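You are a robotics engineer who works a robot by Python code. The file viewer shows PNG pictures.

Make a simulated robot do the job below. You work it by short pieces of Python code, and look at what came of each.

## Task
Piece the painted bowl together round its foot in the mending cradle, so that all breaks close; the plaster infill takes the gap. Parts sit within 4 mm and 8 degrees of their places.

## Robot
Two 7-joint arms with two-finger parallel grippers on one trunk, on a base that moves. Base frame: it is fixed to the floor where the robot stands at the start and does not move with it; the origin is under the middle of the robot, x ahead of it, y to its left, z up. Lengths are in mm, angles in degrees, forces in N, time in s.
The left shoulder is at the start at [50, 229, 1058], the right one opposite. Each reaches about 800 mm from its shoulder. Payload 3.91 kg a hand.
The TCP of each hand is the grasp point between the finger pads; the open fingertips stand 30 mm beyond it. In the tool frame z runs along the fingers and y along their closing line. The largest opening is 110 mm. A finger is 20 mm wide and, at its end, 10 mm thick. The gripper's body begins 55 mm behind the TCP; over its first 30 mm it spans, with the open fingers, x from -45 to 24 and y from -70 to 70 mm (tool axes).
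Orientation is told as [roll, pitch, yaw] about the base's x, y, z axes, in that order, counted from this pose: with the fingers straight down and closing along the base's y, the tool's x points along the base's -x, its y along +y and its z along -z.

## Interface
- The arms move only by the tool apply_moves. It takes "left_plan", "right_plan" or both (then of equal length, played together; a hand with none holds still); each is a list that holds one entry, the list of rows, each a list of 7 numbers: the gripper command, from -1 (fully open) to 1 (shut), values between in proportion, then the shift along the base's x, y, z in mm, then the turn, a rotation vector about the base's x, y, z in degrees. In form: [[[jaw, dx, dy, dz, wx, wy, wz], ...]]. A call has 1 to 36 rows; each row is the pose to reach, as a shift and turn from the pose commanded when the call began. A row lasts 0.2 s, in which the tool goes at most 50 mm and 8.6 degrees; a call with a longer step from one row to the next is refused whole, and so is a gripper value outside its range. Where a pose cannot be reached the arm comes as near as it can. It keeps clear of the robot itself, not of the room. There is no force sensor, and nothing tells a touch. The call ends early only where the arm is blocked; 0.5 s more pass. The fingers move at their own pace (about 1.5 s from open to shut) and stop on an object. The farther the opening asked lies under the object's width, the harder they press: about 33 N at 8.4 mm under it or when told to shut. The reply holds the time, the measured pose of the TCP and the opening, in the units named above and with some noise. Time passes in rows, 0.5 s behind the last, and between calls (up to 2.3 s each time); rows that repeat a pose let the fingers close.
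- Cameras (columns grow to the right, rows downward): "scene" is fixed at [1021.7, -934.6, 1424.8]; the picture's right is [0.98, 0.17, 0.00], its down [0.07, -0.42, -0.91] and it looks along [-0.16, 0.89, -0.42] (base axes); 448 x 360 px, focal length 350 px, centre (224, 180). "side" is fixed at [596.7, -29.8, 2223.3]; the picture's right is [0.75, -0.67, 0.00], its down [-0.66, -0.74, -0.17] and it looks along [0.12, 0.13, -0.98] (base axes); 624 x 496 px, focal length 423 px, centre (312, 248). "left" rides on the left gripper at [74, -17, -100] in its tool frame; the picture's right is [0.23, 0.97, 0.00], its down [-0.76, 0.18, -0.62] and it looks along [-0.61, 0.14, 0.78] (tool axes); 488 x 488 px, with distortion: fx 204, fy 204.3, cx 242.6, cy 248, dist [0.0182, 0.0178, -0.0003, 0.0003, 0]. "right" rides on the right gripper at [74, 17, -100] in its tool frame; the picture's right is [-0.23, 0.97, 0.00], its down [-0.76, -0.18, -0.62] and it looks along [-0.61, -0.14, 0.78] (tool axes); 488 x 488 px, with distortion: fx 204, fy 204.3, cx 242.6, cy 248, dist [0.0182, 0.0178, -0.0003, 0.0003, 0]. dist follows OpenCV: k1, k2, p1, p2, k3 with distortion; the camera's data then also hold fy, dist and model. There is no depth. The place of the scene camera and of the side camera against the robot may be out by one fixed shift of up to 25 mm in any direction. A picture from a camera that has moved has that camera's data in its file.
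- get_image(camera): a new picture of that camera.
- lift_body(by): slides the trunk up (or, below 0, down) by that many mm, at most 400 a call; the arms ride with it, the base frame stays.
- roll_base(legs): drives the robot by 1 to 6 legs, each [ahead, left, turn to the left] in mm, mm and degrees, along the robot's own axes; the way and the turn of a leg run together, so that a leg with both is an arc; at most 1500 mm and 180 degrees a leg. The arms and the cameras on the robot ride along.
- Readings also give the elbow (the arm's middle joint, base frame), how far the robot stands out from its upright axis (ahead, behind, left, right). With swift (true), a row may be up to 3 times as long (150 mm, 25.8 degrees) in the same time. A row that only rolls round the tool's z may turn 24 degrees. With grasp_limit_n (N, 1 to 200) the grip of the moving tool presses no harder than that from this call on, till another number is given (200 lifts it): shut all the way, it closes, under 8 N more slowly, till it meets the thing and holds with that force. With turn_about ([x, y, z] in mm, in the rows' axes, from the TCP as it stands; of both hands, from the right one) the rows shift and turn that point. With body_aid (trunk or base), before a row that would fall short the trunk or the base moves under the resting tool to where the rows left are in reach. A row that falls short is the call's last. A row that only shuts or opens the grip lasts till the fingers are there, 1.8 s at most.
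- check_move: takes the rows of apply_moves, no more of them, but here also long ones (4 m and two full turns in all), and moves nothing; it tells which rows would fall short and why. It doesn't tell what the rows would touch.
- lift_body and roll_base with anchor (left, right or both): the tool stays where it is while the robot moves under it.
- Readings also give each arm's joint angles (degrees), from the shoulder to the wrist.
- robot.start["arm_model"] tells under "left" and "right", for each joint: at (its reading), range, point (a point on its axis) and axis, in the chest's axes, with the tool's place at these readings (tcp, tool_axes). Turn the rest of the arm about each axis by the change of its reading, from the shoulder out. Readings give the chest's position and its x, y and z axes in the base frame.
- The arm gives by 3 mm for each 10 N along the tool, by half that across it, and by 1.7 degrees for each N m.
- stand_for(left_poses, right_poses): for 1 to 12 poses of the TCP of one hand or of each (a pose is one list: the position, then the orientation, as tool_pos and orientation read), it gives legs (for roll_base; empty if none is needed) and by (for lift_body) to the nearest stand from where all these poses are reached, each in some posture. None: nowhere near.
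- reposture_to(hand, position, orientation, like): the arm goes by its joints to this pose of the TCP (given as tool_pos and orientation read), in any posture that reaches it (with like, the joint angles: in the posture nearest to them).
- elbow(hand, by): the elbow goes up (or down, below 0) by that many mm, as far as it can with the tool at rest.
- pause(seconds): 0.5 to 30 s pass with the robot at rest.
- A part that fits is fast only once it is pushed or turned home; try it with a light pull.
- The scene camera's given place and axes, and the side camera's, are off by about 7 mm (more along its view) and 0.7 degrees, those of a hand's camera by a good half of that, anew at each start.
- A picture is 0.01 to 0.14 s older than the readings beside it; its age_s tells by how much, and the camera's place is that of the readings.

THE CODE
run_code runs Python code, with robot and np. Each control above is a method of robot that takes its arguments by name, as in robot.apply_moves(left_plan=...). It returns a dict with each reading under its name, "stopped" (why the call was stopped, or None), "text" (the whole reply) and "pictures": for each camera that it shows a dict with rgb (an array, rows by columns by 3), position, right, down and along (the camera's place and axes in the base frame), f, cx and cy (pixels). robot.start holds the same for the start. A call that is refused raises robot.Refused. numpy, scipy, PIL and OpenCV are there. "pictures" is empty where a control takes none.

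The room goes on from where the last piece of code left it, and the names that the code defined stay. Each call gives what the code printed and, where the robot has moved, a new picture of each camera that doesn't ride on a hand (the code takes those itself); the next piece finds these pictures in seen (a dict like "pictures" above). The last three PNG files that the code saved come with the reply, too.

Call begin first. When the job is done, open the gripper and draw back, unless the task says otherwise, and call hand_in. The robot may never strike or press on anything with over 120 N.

Request:
begin()

```text
The code runs in /workdir/runs/start0.
clock: 0.0
left_tool_pos: [365.3, 198.4, 1191.4]
left_orientation: [0.0, -0.1, 0.0]
left_opening: 110.1
left_joint angles: [-17.7, 146.7, 50.7, 91.6, 144.8, -101.0, 42.4]
left_elbow: [142.2, 387.4, 1310.7]
right_tool_pos: [394.1, -138.1, 1198.8]
right_orientation: [0.0, 0.0, 0.0]
right_opening: 109.8
right_joint angles: [133.3, 29.6, -89.1, 82.5, -52.9, 115.2, -118.2]
right_elbow: [252.9, -363.9, 1249.8]
trunk travel left (down, up): [-278.0, 225.0]
robot x, y, heading: [-1.3, 0.0, 0.1]
stands out: [439.0, 295.0, 461.0, 427.0]
chest position: [-0.5, -0.9, 1057.5]
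chest axes: [[1.0, 0.0, 0.0], [0.0, 1.0, 0.0], [0.0, 0.0, 1.0]]
at 0 s; pictures: scene, side
```

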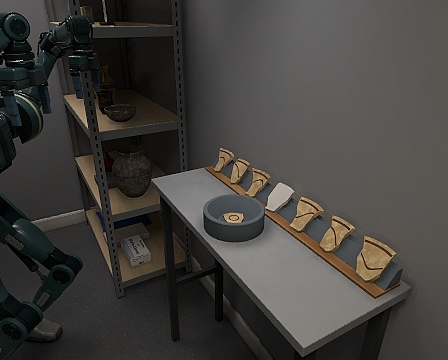

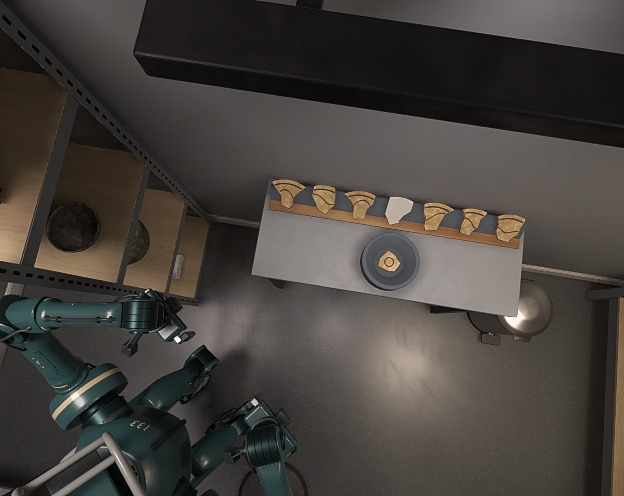

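```python
import numpy as np, cv2, json
from PIL import Image
s=robot.start
for k,v in s.items():
    if k not in('pictures','text'): print(k,v)
for n,p in s['pictures'].items():
    print(n,{k:v for k,v in p.items() if k!='rgb'})
def crop(img,box,sc,fn):
    x0,y0,x1,y1=box
    Image.fromarray(cv2.resize(img[y0:y1,x0:x1],None,fx=sc,fy=sc,interpolation=cv2.INTER_CUBIC)).save(fn)
crop(s['pictures']['scene']['rgb'],(140,130,430,360),4,'a.png')
crop(s['pictures']['side']['rgb'],(240,160,560,340),4,'b.png')
```

```text
stopped None
clock 0.0
left_tool_pos [365.3, 198.4, 1191.4]
left_orientation [0.0, -0.1, 0.0]
left_opening 110.1
left_joint angles [-17.7, 146.7, 50.7, 91.6, 144.8, -101.0, 42.4]
left_elbow [142.2, 387.4, 1310.7]
right_tool_pos [394.1, -138.1, 1198.8]
right_orientation [0.0, 0.0, 0.0]
right_opening 109.8
right_joint angles [133.3, 29.6, -89.1, 82.5, -52.9, 115.2, -118.2]
right_elbow [252.9, -363.9, 1249.8]
trunk travel left (down, up) [-278.0, 225.0]
robot x, y, heading [-1.3, 0.0, 0.1]
stands out [439.0, 295.0, 461.0, 427.0]
chest position [-0.5, -0.9, 1057.5]
chest axes [[1.0, 0.0, 0.0], [0.0, 1.0, 0.0], [0.0, 0.0, 1.0]]
arm_model {'left': {'at': [-17.68, 146.68, 50.72, 91.63, 144.76, -100.96, 42.41], 'range': [[-66.0, 170.0], [-23.0, 147.0], [-147.0, 147.0], [2.0, 144.0], [-164.0, 164.0], [-115.0, 115.0], [-172.0, 172.0]], 'point': [[50.0, 164.6, 0.0], [50.0, 229.0, 0.0], [73.6, 280.1, 74.0], [143.3, 386.4, 251.0], [218.4, 333.4, 285.3], [366.3, 198.3, 324.1], [366.3, 198.3, 269.1]], 'axis': [[0.0, -1.0, 0.0], [0.9527, 0.0, -0.3038], [-0.2538, -0.5494, -0.7961], [0.6319, 0.529, -0.5665], [-0.7248, 0.6622, -0.1901], [-0.6745, -0.7383, 0.0], [0.0, 0.0, 1.0]], 'slides': [False, False, False, False, False, False, False], 'tcp': [366.3, 198.3, 134.1], 'tool_axes':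 [[-1.0, 0.0, 0.0], [0.0, 1.0, 0.0], [0.0, 0.0, -1.0]]}, 'right': {'at': [133.34, 29.62, -89.08, 82.48, -52.92, 115.16, -118.22], 'range': [[-66.0, 170.0], [-23.0, 147.0], [-147.0, 147.0], [2.0, 144.0], [-164.0, 164.0], [-115.0, 115.0], [-172.0, 172.0]], 'point': [[50.0, -164.6, 0.0], [50.0, -229.0, 0.0], [108.8, -275.0, 55.5], [252.9, -364.8, 192.0], [305.7, -300.4, 243.8], [393.0, -137.8, 330.7], [393.0, -137.8, 275.7]], 'axis': [[0.0, -1.0, 0.0], [0.6864, 0.0, -0.7272], [0.6322, -0.4943, 0.5967], [-0.6921, -0.014, 0.7217], [0.4282, 0.797, 0.426], [-0.8809, 0.4733, -0.0001], [0.0005, 0.0008, -1.0]], 'slides': [False, False, False, False, False, False, False], 'tcp': [393.1, -137.7, 140.7], 'tool_axes': [[-1.0, 0.0005, -0.0005], [0.0005, 1.0, 0.0008], [0.0005, 0.0008, -1.0]]}}
scene {'position': array([1021.7, -934.6, 1424.8]), 'right': array([0.9849, 0.173 , 0.    ]), 'down': array([ 0.0733, -0.4173, -0.9058]), 'along': array([-0.1567,  0.8922, -0.4237]), 'f': 349.5, 'cx': 224.0, 'cy': 180.0, 'age_s': 0.134}
right {'position': array([ 321.3, -121.9, 1299.5]), 'right': array([2.263e-01, 9.740e-01, 9.000e-04]), 'down': array([ 0.7617, -0.1775,  0.6232]), 'along': array([ 0.6071, -0.1403, -0.7821]), 'f': 204.0, 'cx': 242.6, 'cy': 248.0, 'fy': 204.3, 'dist': array([ 0.0182,  0.0178, -0.0003,  0.0003,  0.    ]), 'model': 'radial', 'age_s': 0.126}
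left {'position': array([ 292.5,  180.4, 1292.7]), 'right': array([-2.278e-01,  9.738e-01,  1.000e-04]), 'down': array([0.7609, 0.178 , 0.6239]), 'along': array([ 0.6075,  0.1422, -0.7814]), 'f': 204.0, 'cx': 242.6, 'cy': 248.0, 'fy': 204.3, 'dist': array([ 0.0182,  0.0178, -0.0003,  0.0003,  0.    ]), 'model': 'radial', 'age_s': 0.112}
side {'position': array([ 596.7,  -29.8, 2223.3]), 'right': array([ 0.7466, -0.6653,  0.    ]), 'down': array([-0.6552, -0.7352, -0.1737]), 'along': array([ 0.1156,  0.1297, -0.9848]), 'f': 423.4, 'cx': 312.0, 'cy': 248.0, 'age_s': 0.126}
at 0 s; pictures: a.png, b.png
```

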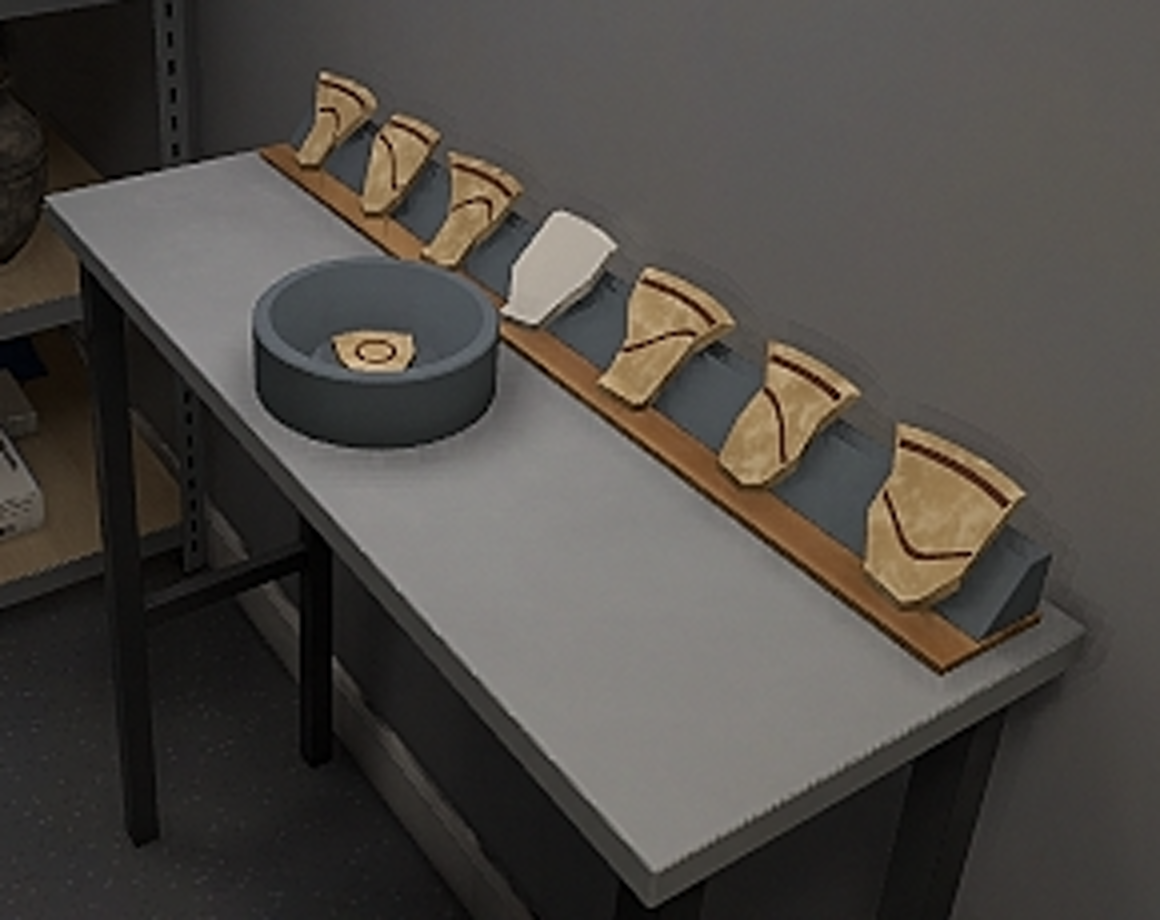

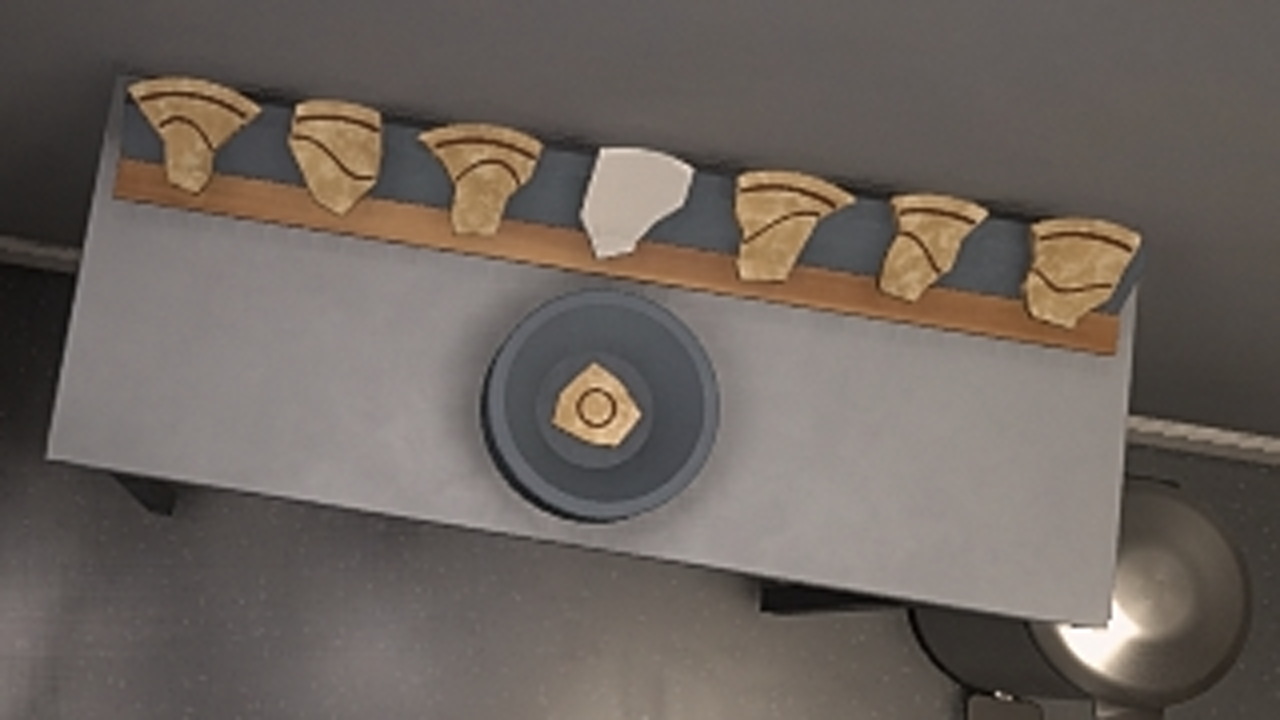

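```python
from scipy.spatial.transform import Rotation as Rot
np.set_printoptions(precision=2,suppress=True,linewidth=160)
def ray(p,u,v):
    if 'dist' in p:
        K=np.array([[p['f'],0,p['cx']],[0,p['fy'],p['cy']],[0,0,1]])
        x,y=cv2.undistortPoints(np.array([[[u,v]]],float),K,np.array(p['dist']))[0,0]
    else:
        x,y=(u-p['cx'])/p['f'],(v-p['cy'])/p['f']
    d=x*np.array(p['right'])+y*np.array(p['down'])+np.array(p['along'])
    return np.array(p['position']),d/np.linalg.norm(d)
def tri(obs):
    A=np.zeros((3,3));b=np.zeros(3);rs=[]
    for p,u,v in obs:
        o,d=ray(p,u,v);M=np.eye(3)-np.outer(d,d);A+=M;b+=M@o;rs.append((o,M))
    X=np.linalg.solve(A,b)
    return X,np.array([np.linalg.norm(M@(X-o)) for o,M in rs])
def onz(p,u,v,z):
    o,d=ray(p,u,v);return o+d*(z-o[2])/d[2]
sc=s['pictures']['scene'];sd=s['pictures']['side']
def A(u,v):return (sc,140+u/4,130+v/4)
def B(u,v):return (sd,240+u/4,160+v/4)
for n,a,b in [('table FL',(46,200),(48,458)),('FR',(652,876),(1110,626)),('BR',(1086,628),(1138,270)),('foot',(375,351),(596,407)),('rack FR',(945,668),(1116,354)),('rackFL',(260,152),(113,197)),('s7 TR',(1025,493),(1141,237)),('s7TL',(898,424),(1034,223)),('s1TL',(320,71),(129,90)),('s4TL',(556,210),(600,149)),('s7b',(905,604),(1070,326))]:
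    print(n,*tri([A(*a),B(*b)]))
crop(s['pictures']['left']['rgb'],(0,0,488,488),2,'a.png')
crop(s['pictures']['right']['rgb'],(0,0,488,488),2,'b.png')
```

```text
table FL [547.06 210.74 859.95] [7.58 7.58]
FR [1093.35 -451.51  856.77] [4.97 4.97]
BR [1325.07 -263.5   873.34] [5.82 5.82]
foot [901.59 -51.77 886.52] [5.72 5.72]
rack FR [1252.49 -299.76  869.04] [3.54 3.54]
rackFL [727.14 338.84 869.79] [7.38 7.38]
s7 TR [1296.54 -233.85  943.88] [4.48 4.48]
s7TL [1241.34 -171.23  942.54] [6.29 6.29]
s1TL [783.86 374.55 948.12] [8.58 8.58]
s4TL [1027.99   94.96  944.88] [8.21 8.21]
s7b [1238.18 -257.83  875.57] [3.63 3.63]
at 0 s; pictures: a.png, b.png
```

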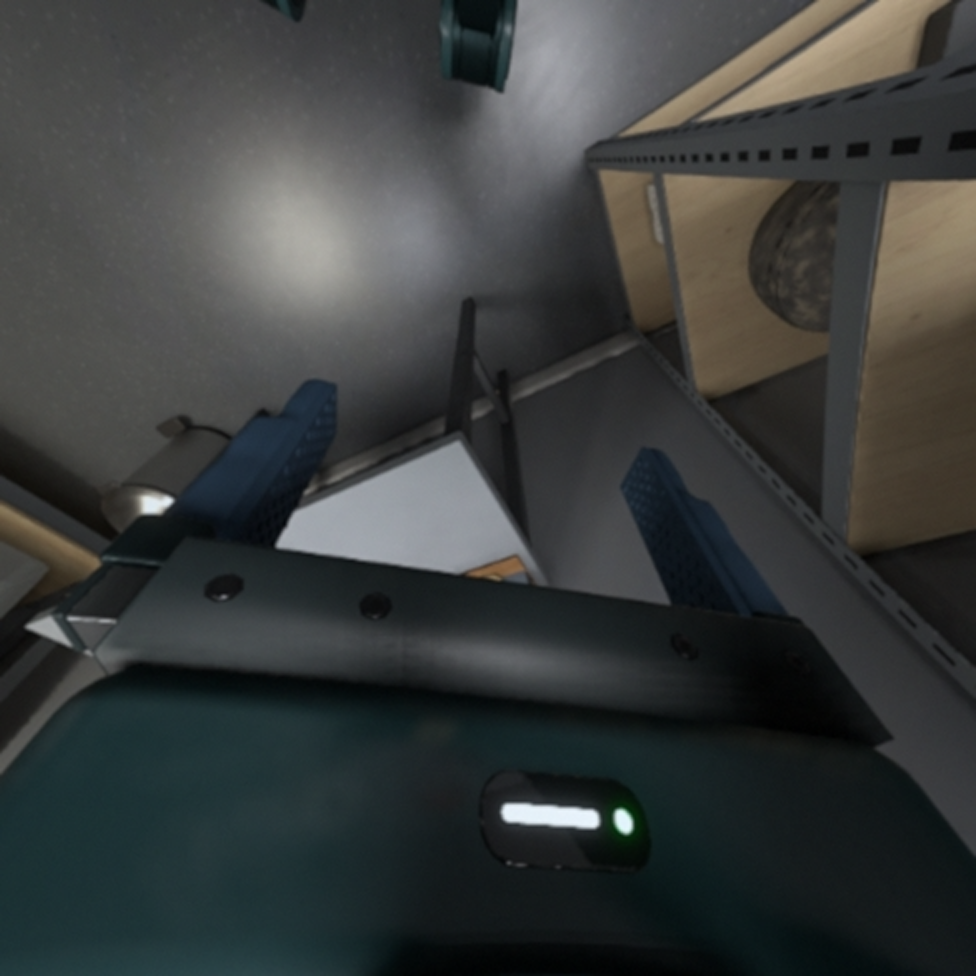

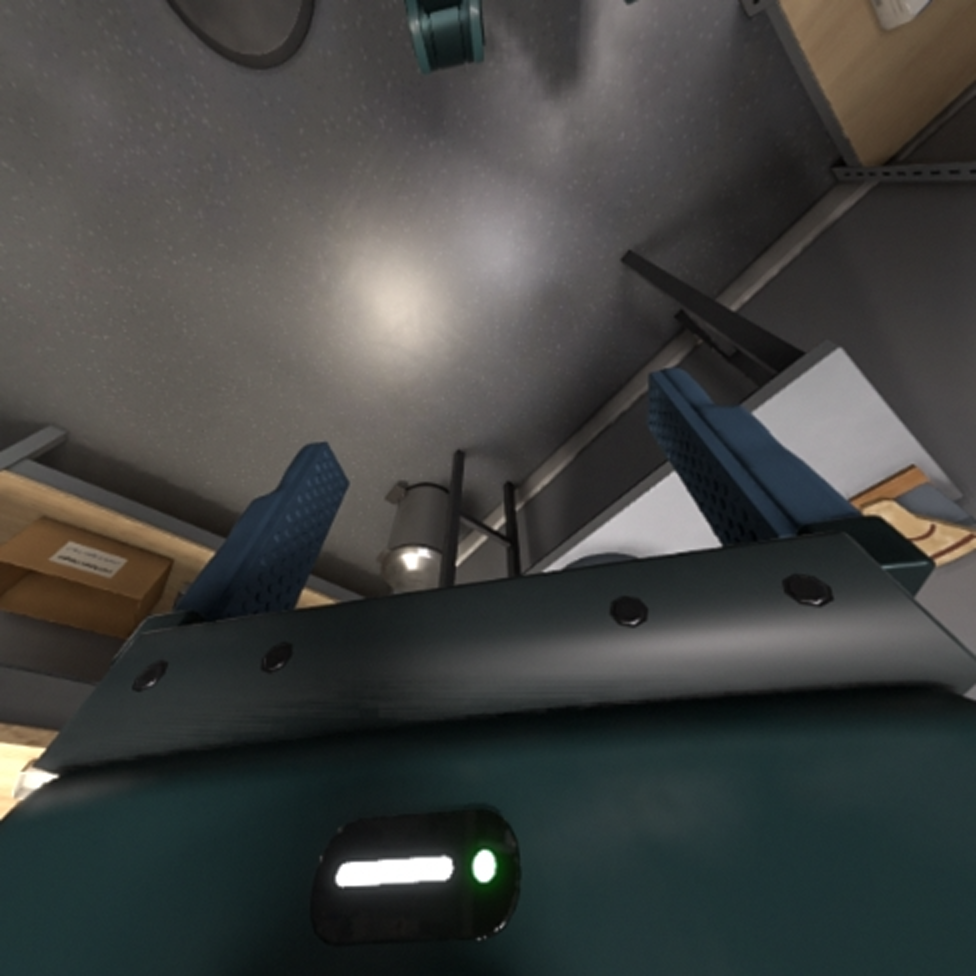

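```python
crop(sd['rgb'],(0,250,400,496),3,'a.png')
crop(sc['rgb'],(0,0,224,360),3,'b.png')
rp=s['pictures']['right'];lp=s['pictures']['left']
print(tri([(rp,125,33),(sd,285,465)]))
for z in (0,300,450): print(z,onz(sd,275,462,z),onz(sd,307,490,z),onz(sd,240,490,z),onz(rp,130,33,z),onz(rp,157,0,z),onz(rp,84,0,z))
print('wheel',onz(sd,205,352,100),onz(rp,225,34,100),onz(lp,240,44,100))
print('leg',onz(rp,313,128,0),onz(rp,229,226,0),onz(lp,234,150,0),'shelf',onz(lp,295,77,0),onz(lp,318,168,0))
print('bin',onz(rp,200,245,0),'other shelf',onz(rp,30,216,0))
```

```text
(array([ 220.05, -314.3 ,  745.72]), array([8.28, 8.28]))
0 [  14.64 -410.69    0.  ] [  47.67 -609.49    0.  ] [-194.62 -393.58    0.  ] [  68.83 -560.2    -0.  ] [  16.29 -402.45    0.  ] [ -34.57 -683.76    0.  ]
300 [  93.18 -359.3   300.  ] [ 121.76 -531.27  300.  ] [ -87.85 -344.49  300.  ] [ 127.12 -459.02  300.  ] [  86.7  -337.68  300.  ] [  47.58 -554.05  300.  ]
450 [ 132.45 -333.6   450.  ] [ 158.8  -492.16  450.  ] [ -34.46 -319.95  450.  ] [ 156.26 -408.42  450.  ] [ 121.91 -305.3   450.  ] [  88.66 -489.19  450.  ]
wheel [113.1  212.49 100.  ] [ 168.04 -158.    100.  ] [184.91 144.15 100.  ]
leg [596.83 212.87   0.  ] [1101.73 -406.68    0.  ] [596.89 200.03   0.  ] shelf [220.7  421.48   0.  ] [580.52 723.68   0.  ]
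bin [1222.26 -681.75    0.  ] other shelf [  713.81 -1740.75     0.  ]
at 0 s; pictures: a.png, b.png
```

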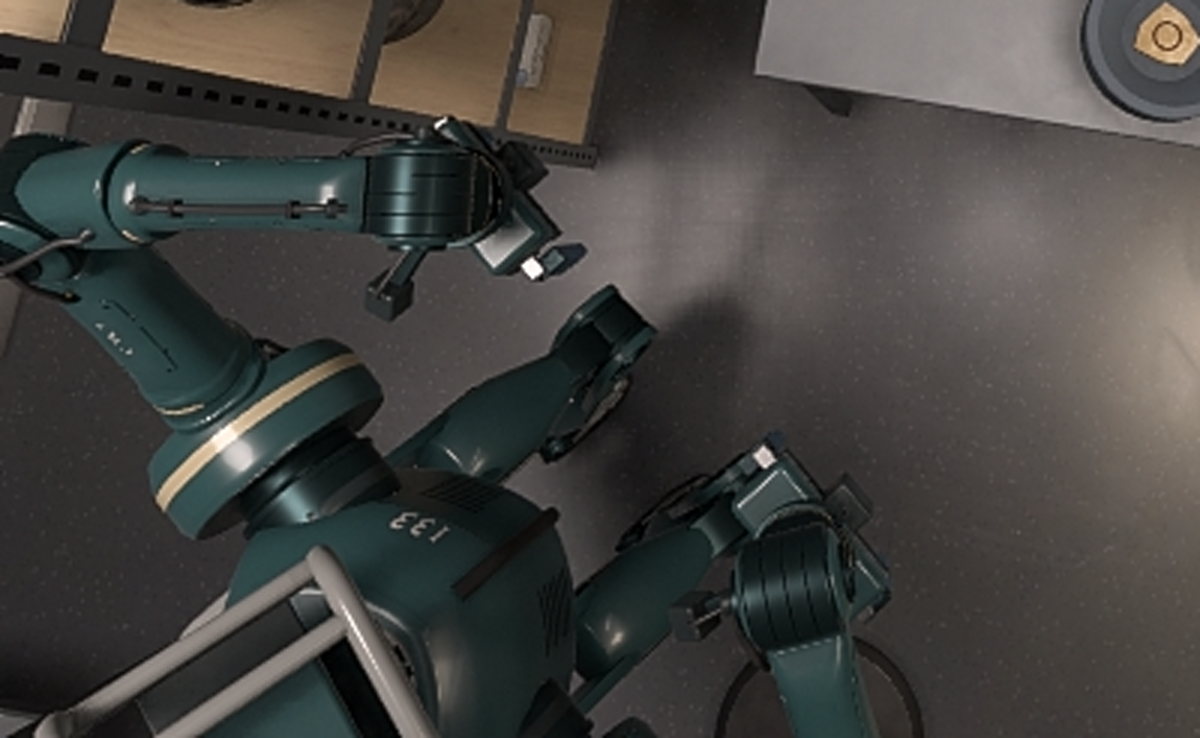

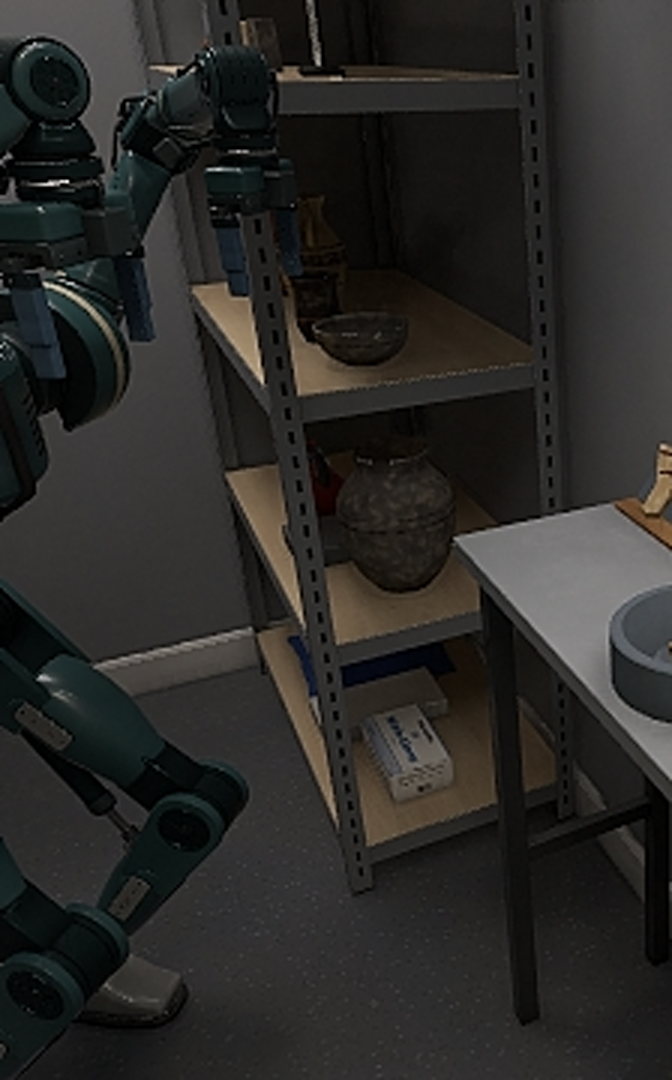

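```python
th=np.radians(39.5);U=np.array([np.cos(th),np.sin(th),0]);V=np.array([-np.sin(th),np.cos(th),0]);C0=np.array([902,-52,0.])
def T(X):return np.array([(X-C0)@U,(X-C0)@V,X[2]])
for z in (0,80):
    print(z,T(onz(sd,240,222,z)),T(onz(sd,570,279,z)),T(onz(sd,570,274,z)),T(onz(sd,570,284,z)))
print(T(onz(rp,380,143,0)),T(onz(rp,290,220,0)),T(onz(lp,280,176,0)))
print('post',onz(sd,198,302,0),onz(sc,121,297,0))
print(T(np.array([547,211,860.])),T(np.array([1325,-263,860.])),T(np.array([1296.5,-234,944.])))
crop(sd['rgb'],(0,0,624,496),2,'a.png')
```

```text
0 [247.47 676.58   0.  ] [  210.09 -1096.27     0.  ] [  236.65 -1094.99     0.  ] [  183.64 -1097.54     0.  ]
80 [230.6  659.83  80.  ] [  194.56 -1049.22    80.  ] [  220.17 -1047.99    80.  ] [  169.07 -1050.44    80.  ]
[295.34 574.84  -0.  ] [254.44 -86.88   0.  ] [187.05 578.27   0.  ]
post [223.59 445.05   0.  ] [193.75 440.39   0.  ]
[-106.64  428.75  860.  ] [ 192.18 -431.87  860.  ] [ 188.64 -391.37  944.  ]
at 0 s; pictures: a.png
```

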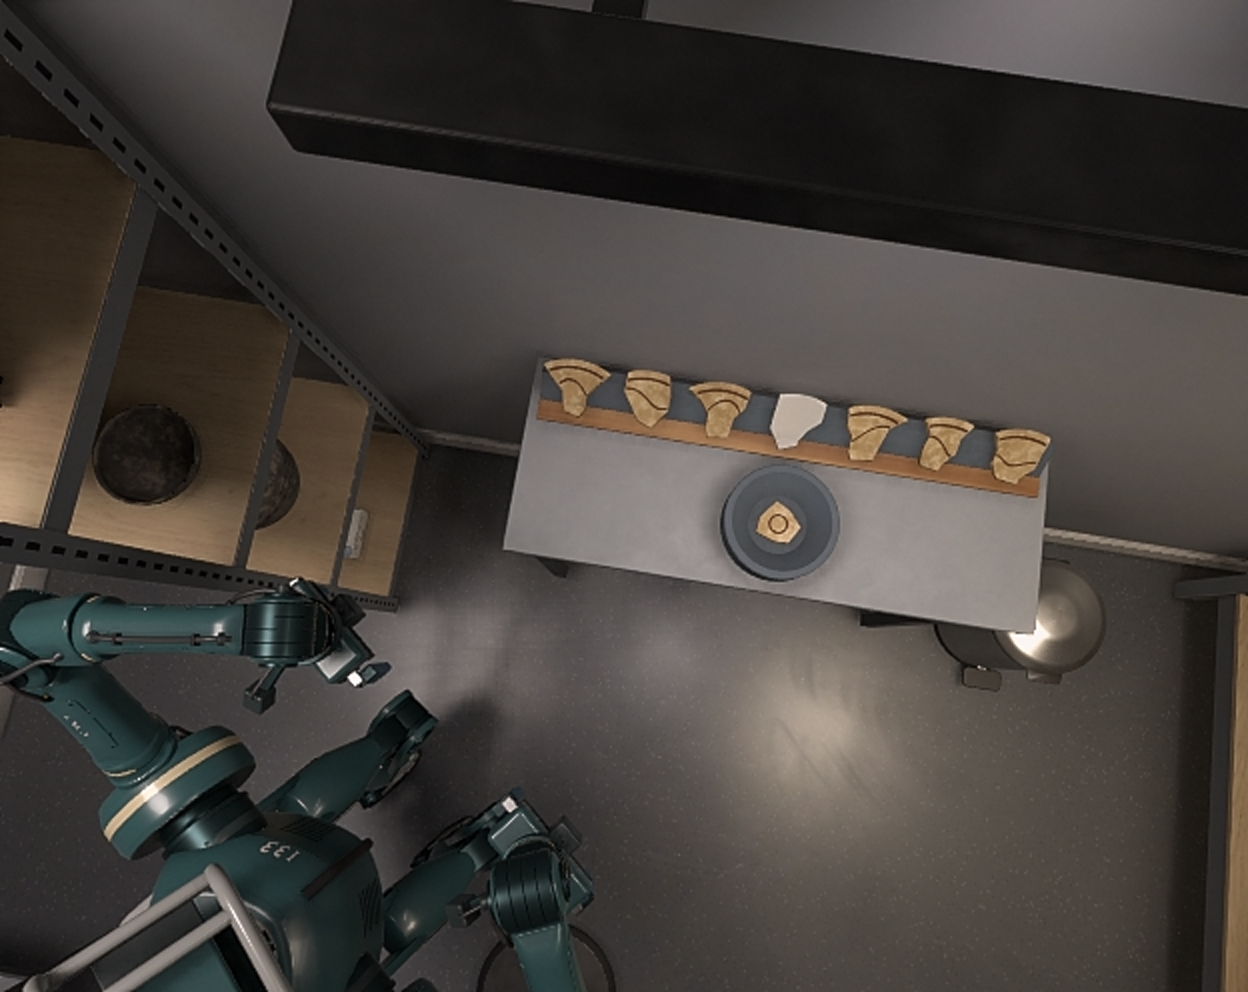

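```python
r=robot.roll_base(legs=[[0,-110,0]]);print(r['text'])
r=robot.roll_base(legs=[[500,-270,0],[0,0,39.5]]);print(r['text'])
```

```text
clock: 1.8
left_tool_pos: [365.8, 89.9, 1192.5]
left_orientation: [0.0, -0.1, 0.0]
left_opening: 110.1
left_joint angles: [-17.7, 146.7, 50.7, 91.6, 144.8, -101.0, 42.4]
left_elbow: [144.7, 273.8, 1308.1]
right_tool_pos: [393.5, -245.6, 1198.2]
right_orientation: [0.0, 0.0, 0.0]
right_opening: 109.8
right_joint angles: [133.3, 29.6, -89.1, 82.5, -52.9, 115.2, -118.2]
right_elbow: [252.8, -472.7, 1246.4]
trunk travel left (down, up): [-278.0, 225.0]
robot x, y, heading: [-1.2, -110.1, 0.0]
stands out: [439.0, 295.0, 461.0, 427.0]
chest position: [0.9, -108.6, 1057.1]
chest axes: [[1.0, 0.0, 0.0], [0.0, 1.0, -0.0003], [0.0, 0.0003, 1.0]]
clock: 7.0
left_tool_pos: [658.6, 8.2, 1192.2]
left_orientation: [0.0, 0.0, 39.8]
left_opening: 110.1
left_joint angles: [-17.7, 146.7, 50.7, 91.7, 144.8, -100.9, 42.4]
left_elbow: [370.9, 11.7, 1308.3]
right_tool_pos: [893.3, -233.6, 1199.1]
right_orientation: [0.1, 0.0, 39.7]
right_opening: 109.8
right_joint angles: [133.4, 29.6, -89.1, 82.5, -52.9, 115.2, -118.2]
right_elbow: [930.3, -498.3, 1251.7]
trunk travel left (down, up): [-278.0, 225.0]
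robot x, y, heading: [503.1, -376.7, 39.9]
stands out: [439.0, 295.0, 461.0, 427.0]
chest position: [503.7, -377.6, 1057.2]
chest axes: [[0.7695, 0.6386, 0.0], [-0.6386, 0.7695, 0.0002], [0.0001, -0.0001, 1.0]]
at 7 s; pictures: scene, side
```

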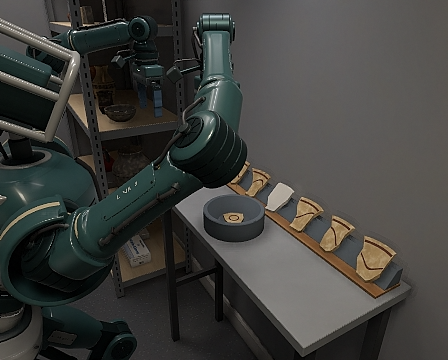

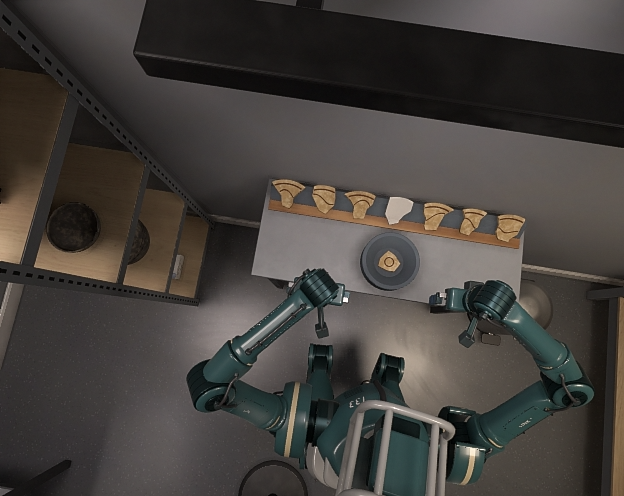

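```python
Rt=Rot.from_euler('z',39.5,degrees=True).as_matrix()
R0=np.diag([-1.,1,-1])
last=r
def ori2R(o): return Rt.T@Rot.from_euler('xyz',o,degrees=True).as_matrix()@R0
def R2ori(R): return Rot.from_matrix(Rt@R@R0).as_euler('xyz',degrees=True)
def toB(p): return Rt@np.array(p,float)+C0
def toT(p): return Rt.T@(np.array(p,float)-C0)
def E(roll=0,pitch=0,yaw=0): return Rot.from_euler('xyz',[roll,pitch,yaw],degrees=True).as_matrix()@R0
def pose(h,rr=None):
    rr=rr or last
    return toT(rr[h+'_tool_pos']),ori2R(rr[h+'_orientation'])
def eul(R): return Rot.from_matrix(R@R0).as_euler('xyz',degrees=True)
jaw={'left':-1.,'right':-1.}
cmd={h:pose(h) for h in jaw}
def sync():
    for h in jaw: cmd[h]=pose(h)
def jw(mm): return float(np.clip(1-2*mm/110,-1,1))
def st(h):
    p,R=pose(h);print(h,'p',p,'eul',eul(R),'open',last[h+'_opening'],'q',last[h+'_joint angles'],'elb',toT(last[h+'_elbow']),'stopped',last.get('stopped'))
def mkrows(h,wps,step,astep,j):
    p0,Ra=cmd[h];rows=[];poses=[];pp,Rp=p0,Ra
    for p,R in wps:
        p=np.array(p,float);rv=Rot.from_matrix(R@Rp.T).as_rotvec()
        n=int(max(1,np.ceil(np.linalg.norm(p-pp)/step),np.ceil(np.degrees(np.linalg.norm(rv))/astep)))
        for i in range(1,n+1):
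            poses.append((pp+(p-pp)*i/n,Rot.from_rotvec(rv*i/n).as_matrix()@Rp))
        pp,Rp=p,R
    return poses
def rowsof(h,poses,j):
    p0,Ra=cmd[h]
    return [[j,*map(float,Rt@(p-p0)),*map(float,Rt@Rot.from_matrix(R@Ra.T).as_rotvec(degrees=True))] for p,R in poses]
def path(h,wps,step=30,astep=6,j=None,**kw):
    global last
    if j is not None: jaw[h]=j
    poses=mkrows(h,wps,step,astep,jaw[h])
    while poses:
        ch,poses=poses[:36],poses[36:]
        last=robot.apply_moves(**{h+'_plan':[rowsof(h,ch,jaw[h])]},**kw)
        cmd[h]=ch[-1]
        p,R=pose(h);e=np.linalg.norm(p-cmd[h][0]);ea=np.degrees(Rot.from_matrix(R@cmd[h][1].T).magnitude())
        if last['stopped'] or e>8 or ea>4:
            print('!! short',last['stopped'],e,ea);print(last['text']);cmd[h]=pose(h);return False
    return True
def go(h,p,R=None,**kw): return path(h,[(p,cmd[h][1] if R is None else R)],**kw)
def chk(h,wps):
    rows=rowsof(h,[(np.array(p,float),R) for p,R in wps],jaw[h])
    return robot.check_move(**{h+'_plan':[rows]})['text']
shots=[]
def snap(c,tag=''):
    global last
    rr=robot.get_image(camera=c);p=dict(rr['pictures'][c])
    p['position']=toT(p['position'])
    for k in('right','down','along'):p[k]=Rt.T@np.array(p[k])
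    p['cam']=c;p['tag']=tag
    if c in jaw:
        if c+'_tool_pos' in rr: last=rr
        p['tp'],p['tR']=pose(c);p['open']=last[c+'_opening']
    shots.append(p);p['id']=len(shots)-1
    return p
def show(p,fn='a.png',box=None,sc=2):
    h,w=p['rgb'].shape[:2];crop(p['rgb'],box or (0,0,w,h),sc,fn)
st('left');st('right')
print(chk('right',[((0,0,1080),E())]))
rr=robot.get_image(camera='right');print(rr['text'],rr.keys())
```

```text
left p [-149.52  201.27 1192.2 ] eul [0.  0.  0.3] open 110.1 q [-17.7, 146.7, 50.7, 91.7, 144.8, -100.9, 42.4] elb [-369.29  386.97 1308.3 ] stopped None
right p [-122.22 -134.59 1199.1 ] eul [0.1 0.  0.2] open 109.8 q [133.4, 29.6, -89.1, 82.5, -52.9, 115.2, -118.2] elb [-262.04 -362.38 1251.7 ] stopped None
every row is in reach
taken dict_keys(['stopped', 'text', 'taken', 'pictures'])
at 7 s; pictures: scene, side
```

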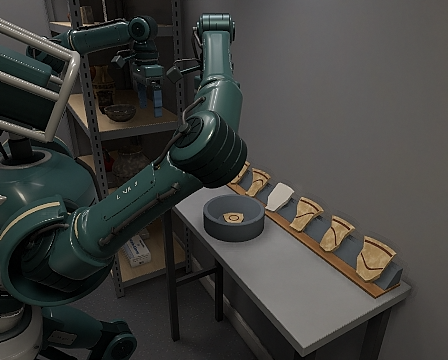

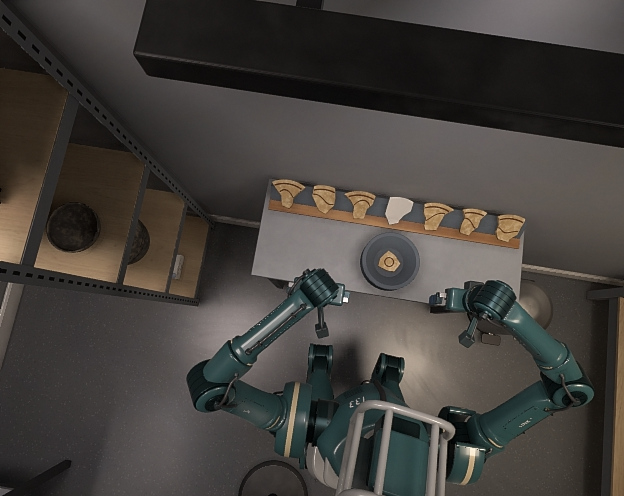

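```python
go('right',(-20,-20,1080),E(0,-15,0));st('right')
p=snap('right');show(p,'a.png');print({k:v for k,v in p.items() if k!='rgb'})
go('right',(60,-20,1040),E(0,-10,0));st('right')
p=snap('right');show(p,'b.png')
```

```text
right p [ -18.83  -19.86 1077.9 ] eul [  0.1 -15.    0. ] open 109.8 q [125.4, 13.9, -101.9, 80.2, -69.3, 87.0, -116.2] elb [-212.69 -280.34 1231.  ] stopped None
{'position': array([-114.97,   -4.89, 1156.9 ]), 'right': array([0.22, 0.97, 0.06]), 'down': array([ 0.57, -0.18,  0.8 ]), 'along': array([ 0.79, -0.14, -0.6 ]), 'f': 204.0, 'cx': 242.6, 'cy': 248.0, 'fy': 204.3, 'dist': array([ 0.02,  0.02, -0.  ,  0.  ,  0.  ]), 'model': 'radial', 'age_s': 0.132, 'cam': 'right', 'tag': '', 'tp': array([ -18.83,  -19.86, 1077.9 ]), 'tR': array([[-0.97, -0.  ,  0.26],
       [-0.  ,  1.  ,  0.  ],
       [-0.26,  0.  , -0.97]]), 'open': 109.8, 'id': 0}
right p [  60.85  -19.57 1039.4 ] eul [-0.1 -9.7  0.3] open 109.8 q [115.4, 4.6, -103.6, 54.7, -70.3, 89.4, -131.9] elb [-181.24 -229.93 1185.7 ] stopped None
at 10 s; pictures: scene, side, a.png, b.png
```

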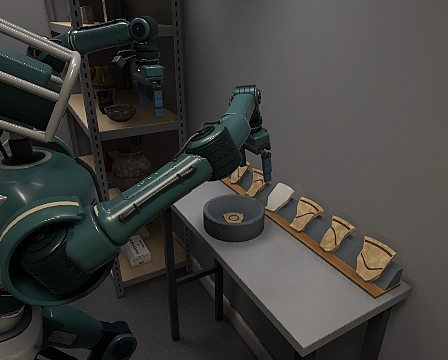

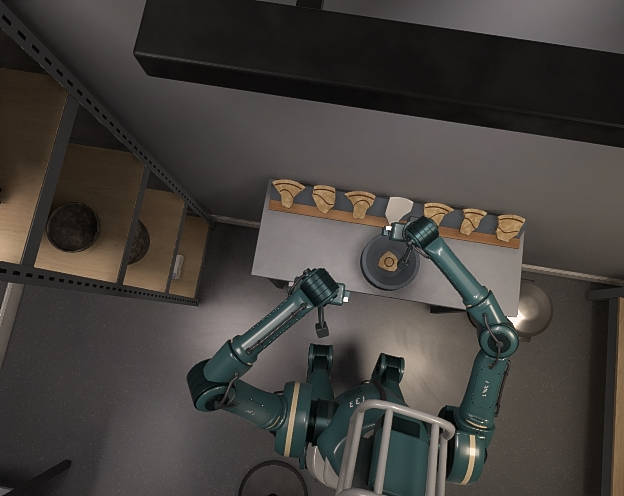

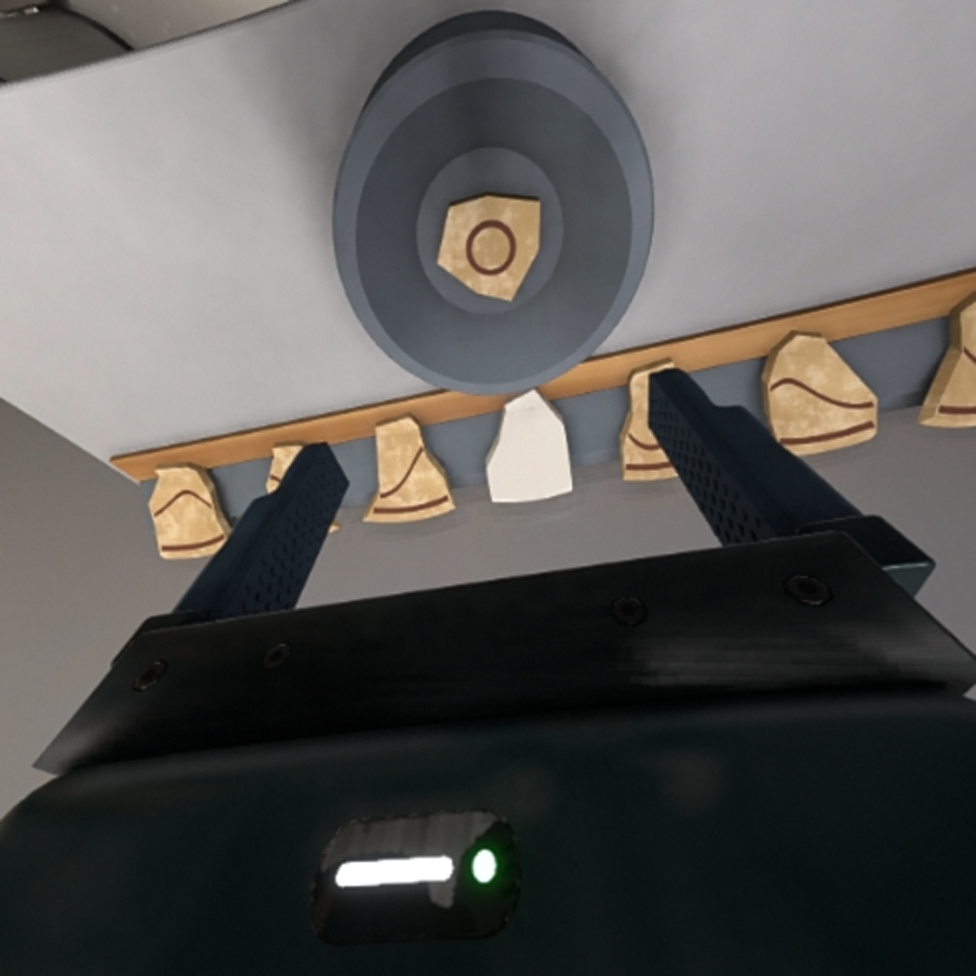

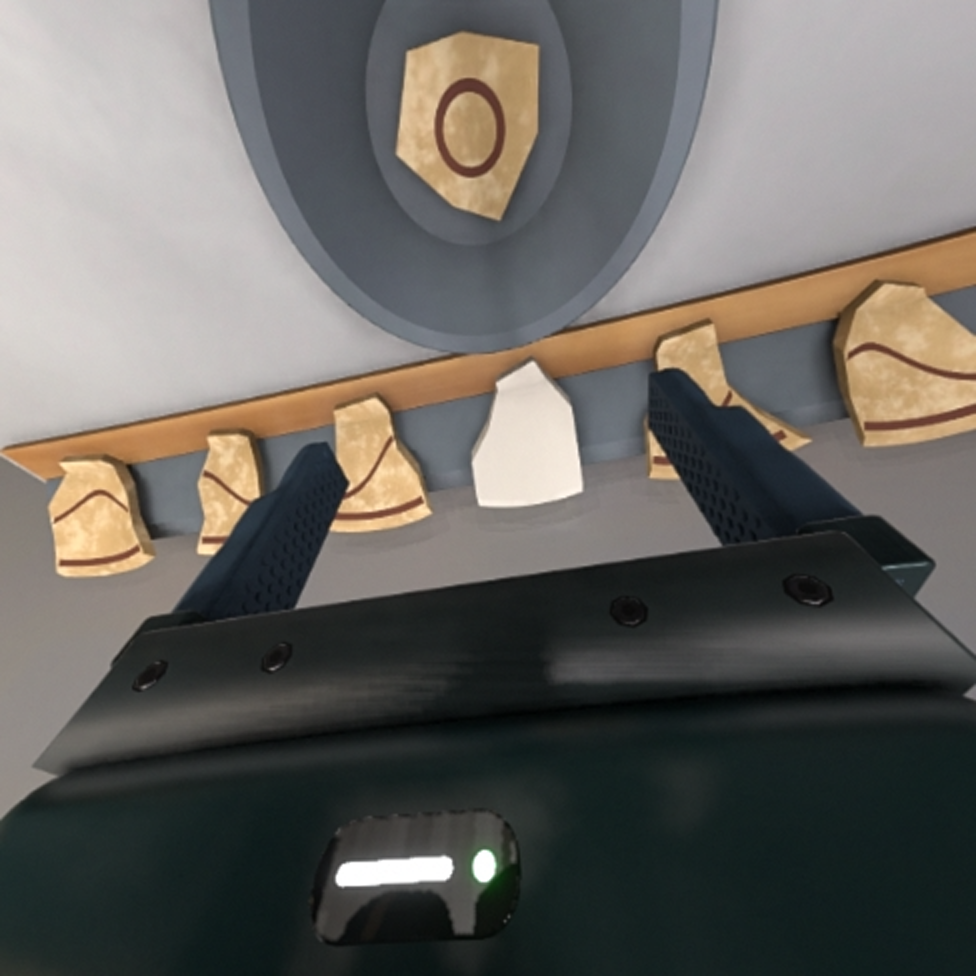

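```python
ids=[]
for v in (100,-20,-140,-260,-380,-480):
    ok=go('right',(120,v,1020),E(0,-18,0));st('right')
    if not ok: break
    p=snap('right','rack');ids.append(p['id'])
def mont(ids,fn,sc=1.3,cols=3,box=(0,0,488,320)):
    x0,y0,x1,y1=box
    ims=[cv2.resize(shots[i]['rgb'][y0:y1,x0:x1],None,fx=sc,fy=sc,interpolation=cv2.INTER_CUBIC) for i in ids]
    for im,i in zip(ims,ids): cv2.putText(im,str(i),(5,25),0,0.9,(0,255,0),2)
    while len(ims)%cols: ims.append(ims[0]*0)
    Image.fromarray(np.vstack([np.hstack(ims[i:i+cols]) for i in range(0,len(ims),cols)])).save(fn)
mont(ids,'a.png',1.5,2)
```

```text
!! short None 39.74687004550367 2.4000000000000012
clock: 11.0
left_tool_pos: [658.8, 8.2, 1192.2]
left_orientation: [0.0, 0.0, 39.8]
left_opening: 110.1
left_joint angles: [-17.7, 146.7, 50.7, 91.6, 144.8, -100.9, 42.4]
left_elbow: [365.9, 8.0, 1312.0]
right_tool_pos: [939.6, 63.0, 1024.9]
right_orientation: [0.0, -15.6, 39.5]
right_opening: 109.8
right_joint angles: [107.5, -23.9, -104.8, 9.3, -74.4, 89.2, -147.0]
right_elbow: [800.0, -243.2, 1134.4]
right hand out of reach, approached as far as the arm can: row 4 (row 4: joint 2 at its end (1 is at the shoulder); short by 13.0 mm and 1.0 degrees)
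right joints allow a turn about the tool's z of: [310.0, -20.0]
trunk travel left (down, up): [-278.0, 225.0]
robot x, y, heading: [503.1, -376.8, 39.9]
stands out: [646.0, 295.0, 461.0, 296.0]
chest position: [503.9, -377.7, 1057.3]
chest axes: [[0.7694, 0.6388, -0.0001], [-0.6388, 0.7694, 0.0003], [0.0003, -0.0002, 1.0]]
right p [ 102.16   64.82 1024.9 ] eul [ -0.  -15.6   0. ] open 109.8 q [107.5, -23.9, -104.8, 9.3, -74.4, 89.2, -147.0] elb [-200.32  -82.65 1134.4 ] stopped None
Traceback (most recent call last):
  File "code8", line 13, in <module>
    mont(ids,'a.png',1.5,2)
    ~~~~^^^^^^^^^^^^^^^^^^^
  File "code8", line 12, in mont
    Image.fromarray(np.vstack([np.hstack(ims[i:i+cols]) for i in range(0,len(ims),cols)])).save(fn)
                    ~~~~~~~~~^^^^^^^^^^^^^^^^^^^^^^^^^^^^^^^^^^^^^^^^^^^^^^^^^^^^^^^^^^^^
ValueError: need at least one array to concatenate
at 11 s; pictures: scene, side
```

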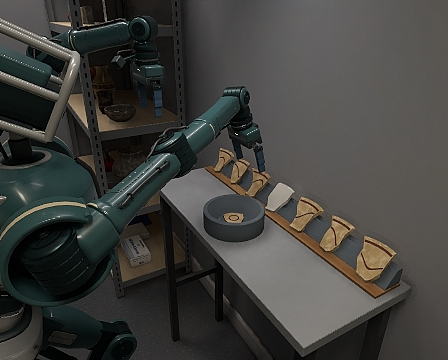

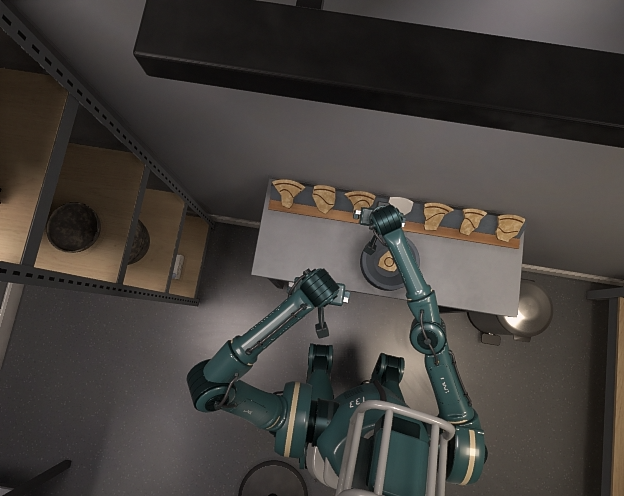

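```python
from scipy.optimize import least_squares
AM=s['arm_model']
def chest(rr=None):
    rr=rr or last
    return toT(rr['chest position']),Rt.T@np.array(rr['chest axes']).T
def rotm(a,t):
    K=np.array([[0,-a[2],a[1]],[a[2],0,-a[0]],[-a[1],a[0],0]]);return np.eye(3)+np.sin(t)*K+(1-np.cos(t))*K@K
AMn={h:dict(at=np.array(AM[h]['at']),pt=np.array(AM[h]['point']),ax=np.array([np.array(a)/np.linalg.norm(a) for a in AM[h]['axis']]),tcp=np.array(AM[h]['tcp']),R=np.array(AM[h]['tool_axes']).T,rg=np.array(AM[h]['range'])) for h in jaw}
def fk(h,q,ch=None,full=False):
    m=AMn[h];t,R=ch if ch is not None else chest();t=t.copy();pts=[];axs=[]
    for i in range(7):
        pts.append(R@m['pt'][i]+t);axs.append(R@m['ax'][i])
        Q=rotm(m['ax'][i],np.radians(q[i]-m['at'][i]))
        t=t+R@(m['pt'][i]-Q@m['pt'][i]);R=R@Q
    out=(R@m['tcp']+t,R@m['R'])
    return out+(np.array(pts),np.array(axs)) if full else out
for h in jaw:
    p,R,pts,axs=fk(h,last[h+'_joint angles'],full=True);print(p-pose(h)[0],eul(R),pts, np.linalg.norm(pts[3]-pts[1]),np.linalg.norm(pts[5]-pts[3]))
for z in (900,1100,1300): print(z,T(onz(sd,368,398,z)))
print(T(onz(sd,391,354,500)),chest())
```

```text
[ 0.86  0.1  -0.84] [-0.05  0.    0.21] [[-464.93  166.68 1057.34]
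 [-465.16  231.08 1057.36]
 [-441.7   282.21 1131.39]
 [-372.28  388.64 1308.42]
 [-296.95  335.92 1342.67]
 [-148.5   201.39 1381.36]
 [-148.5   201.35 1326.36]] 310.6100571699117 300.76425036791795
[ 1.28  0.05 -0.7 ] [  0.04 -15.64   0.05] [[-463.78 -162.52 1057.25]
 [-463.55 -226.92 1057.23]
 [-382.56 -188.98 1082.82]
 [-199.73  -82.75 1135.27]
 [-113.13  -46.56 1163.71]
 [  52.22   64.73 1207.16]
 [  67.01   64.75 1154.19]] 310.60739188976106 300.6610001966927
900 [-414.78   12.14  900.  ]
1100 [-385.56   42.25 1100.  ]
1300 [-356.34   72.35 1300.  ]
[-294.22 -116.37  500.  ] (array([-514.35,    1.9 , 1057.3 ]), array([[ 1., -0.,  0.],
       [ 0.,  1., -0.],
       [-0.,  0.,  1.]]))
at 11 s; pictures: none, as the robot has not moved
```

```python
go('right',(-30,-20,1060),E(0,-18,0))
last=robot.roll_base(legs=[[120,0,0]]);sync();print(chest()[0],last['stopped']);st('right')
ids=[]
for v in (100,-20,-140,-260,-380,-480):
    ok=go('right',(120,v,1020),E(0,-18,0));st('right')
    if not ok: break
    p=snap('right','rack');ids.append(p['id'])
mont(ids,'a.png',1.5,2)
```

```text
[-399.62    1.8  1059.1 ] None
right p [  87.87  -20.59 1060.4 ] eul [ -0.  -18.2   0.1] open 109.8 q [119.9, 16.8, -95.4, 88.0, -78.7, 88.6, -109.3] elb [ -87.  -297.5 1207.4] stopped None
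right p [ 120.17  100.65 1019.8 ] eul [ -0.1 -18.2   0.1] open 109.8 q [113.4, -6.7, -96.9, 62.3, -81.9, 86.0, -111.5] elb [ -62.99 -170.59 1175.4 ] stopped None
right p [ 118.55  -20.48 1020.5 ] eul [  0.1 -18.3   0.1] open 109.8 q [115.5, 15.6, -98.7, 84.8, -82.4, 84.1, -111.6] elb [ -72.54 -289.86 1189.  ] stopped None
right p [ 119.54 -139.23 1020.8 ] eul [ -0.  -18.3   0.1] open 109.8 q [115.9, 35.1, -98.9, 95.5, -84.2, 85.1, -120.2] elb [-108.12 -388.05 1171.9 ] stopped None
right p [ 118.13 -258.85 1019.2 ] eul [  0.1 -18.2   0.1] open 109.8 q [116.8, 51.8, -100.2, 97.3, -85.1, 86.0, -135.0] elb [-160.01 -457.76 1151.5 ] stopped None
right p [ 116.89 -379.52 1021.5 ] eul [ -0.  -18.2   0.1] open 109.8 q [117.4, 63.8, -101.0, 90.7, -86.0, 87.4, -153.6] elb [-208.84 -497.34 1126.4 ] stopped None
right p [ 120.29 -479.   1021.4 ] eul [  0.1 -18.3   0.1] open 109.8 q [118.8, 67.9, -103.2, 77.2, -85.4, 87.7, -171.2] elb [-226.2  -505.19 1118.2 ] stopped None
at 22 s; pictures: scene, side, a.png
```

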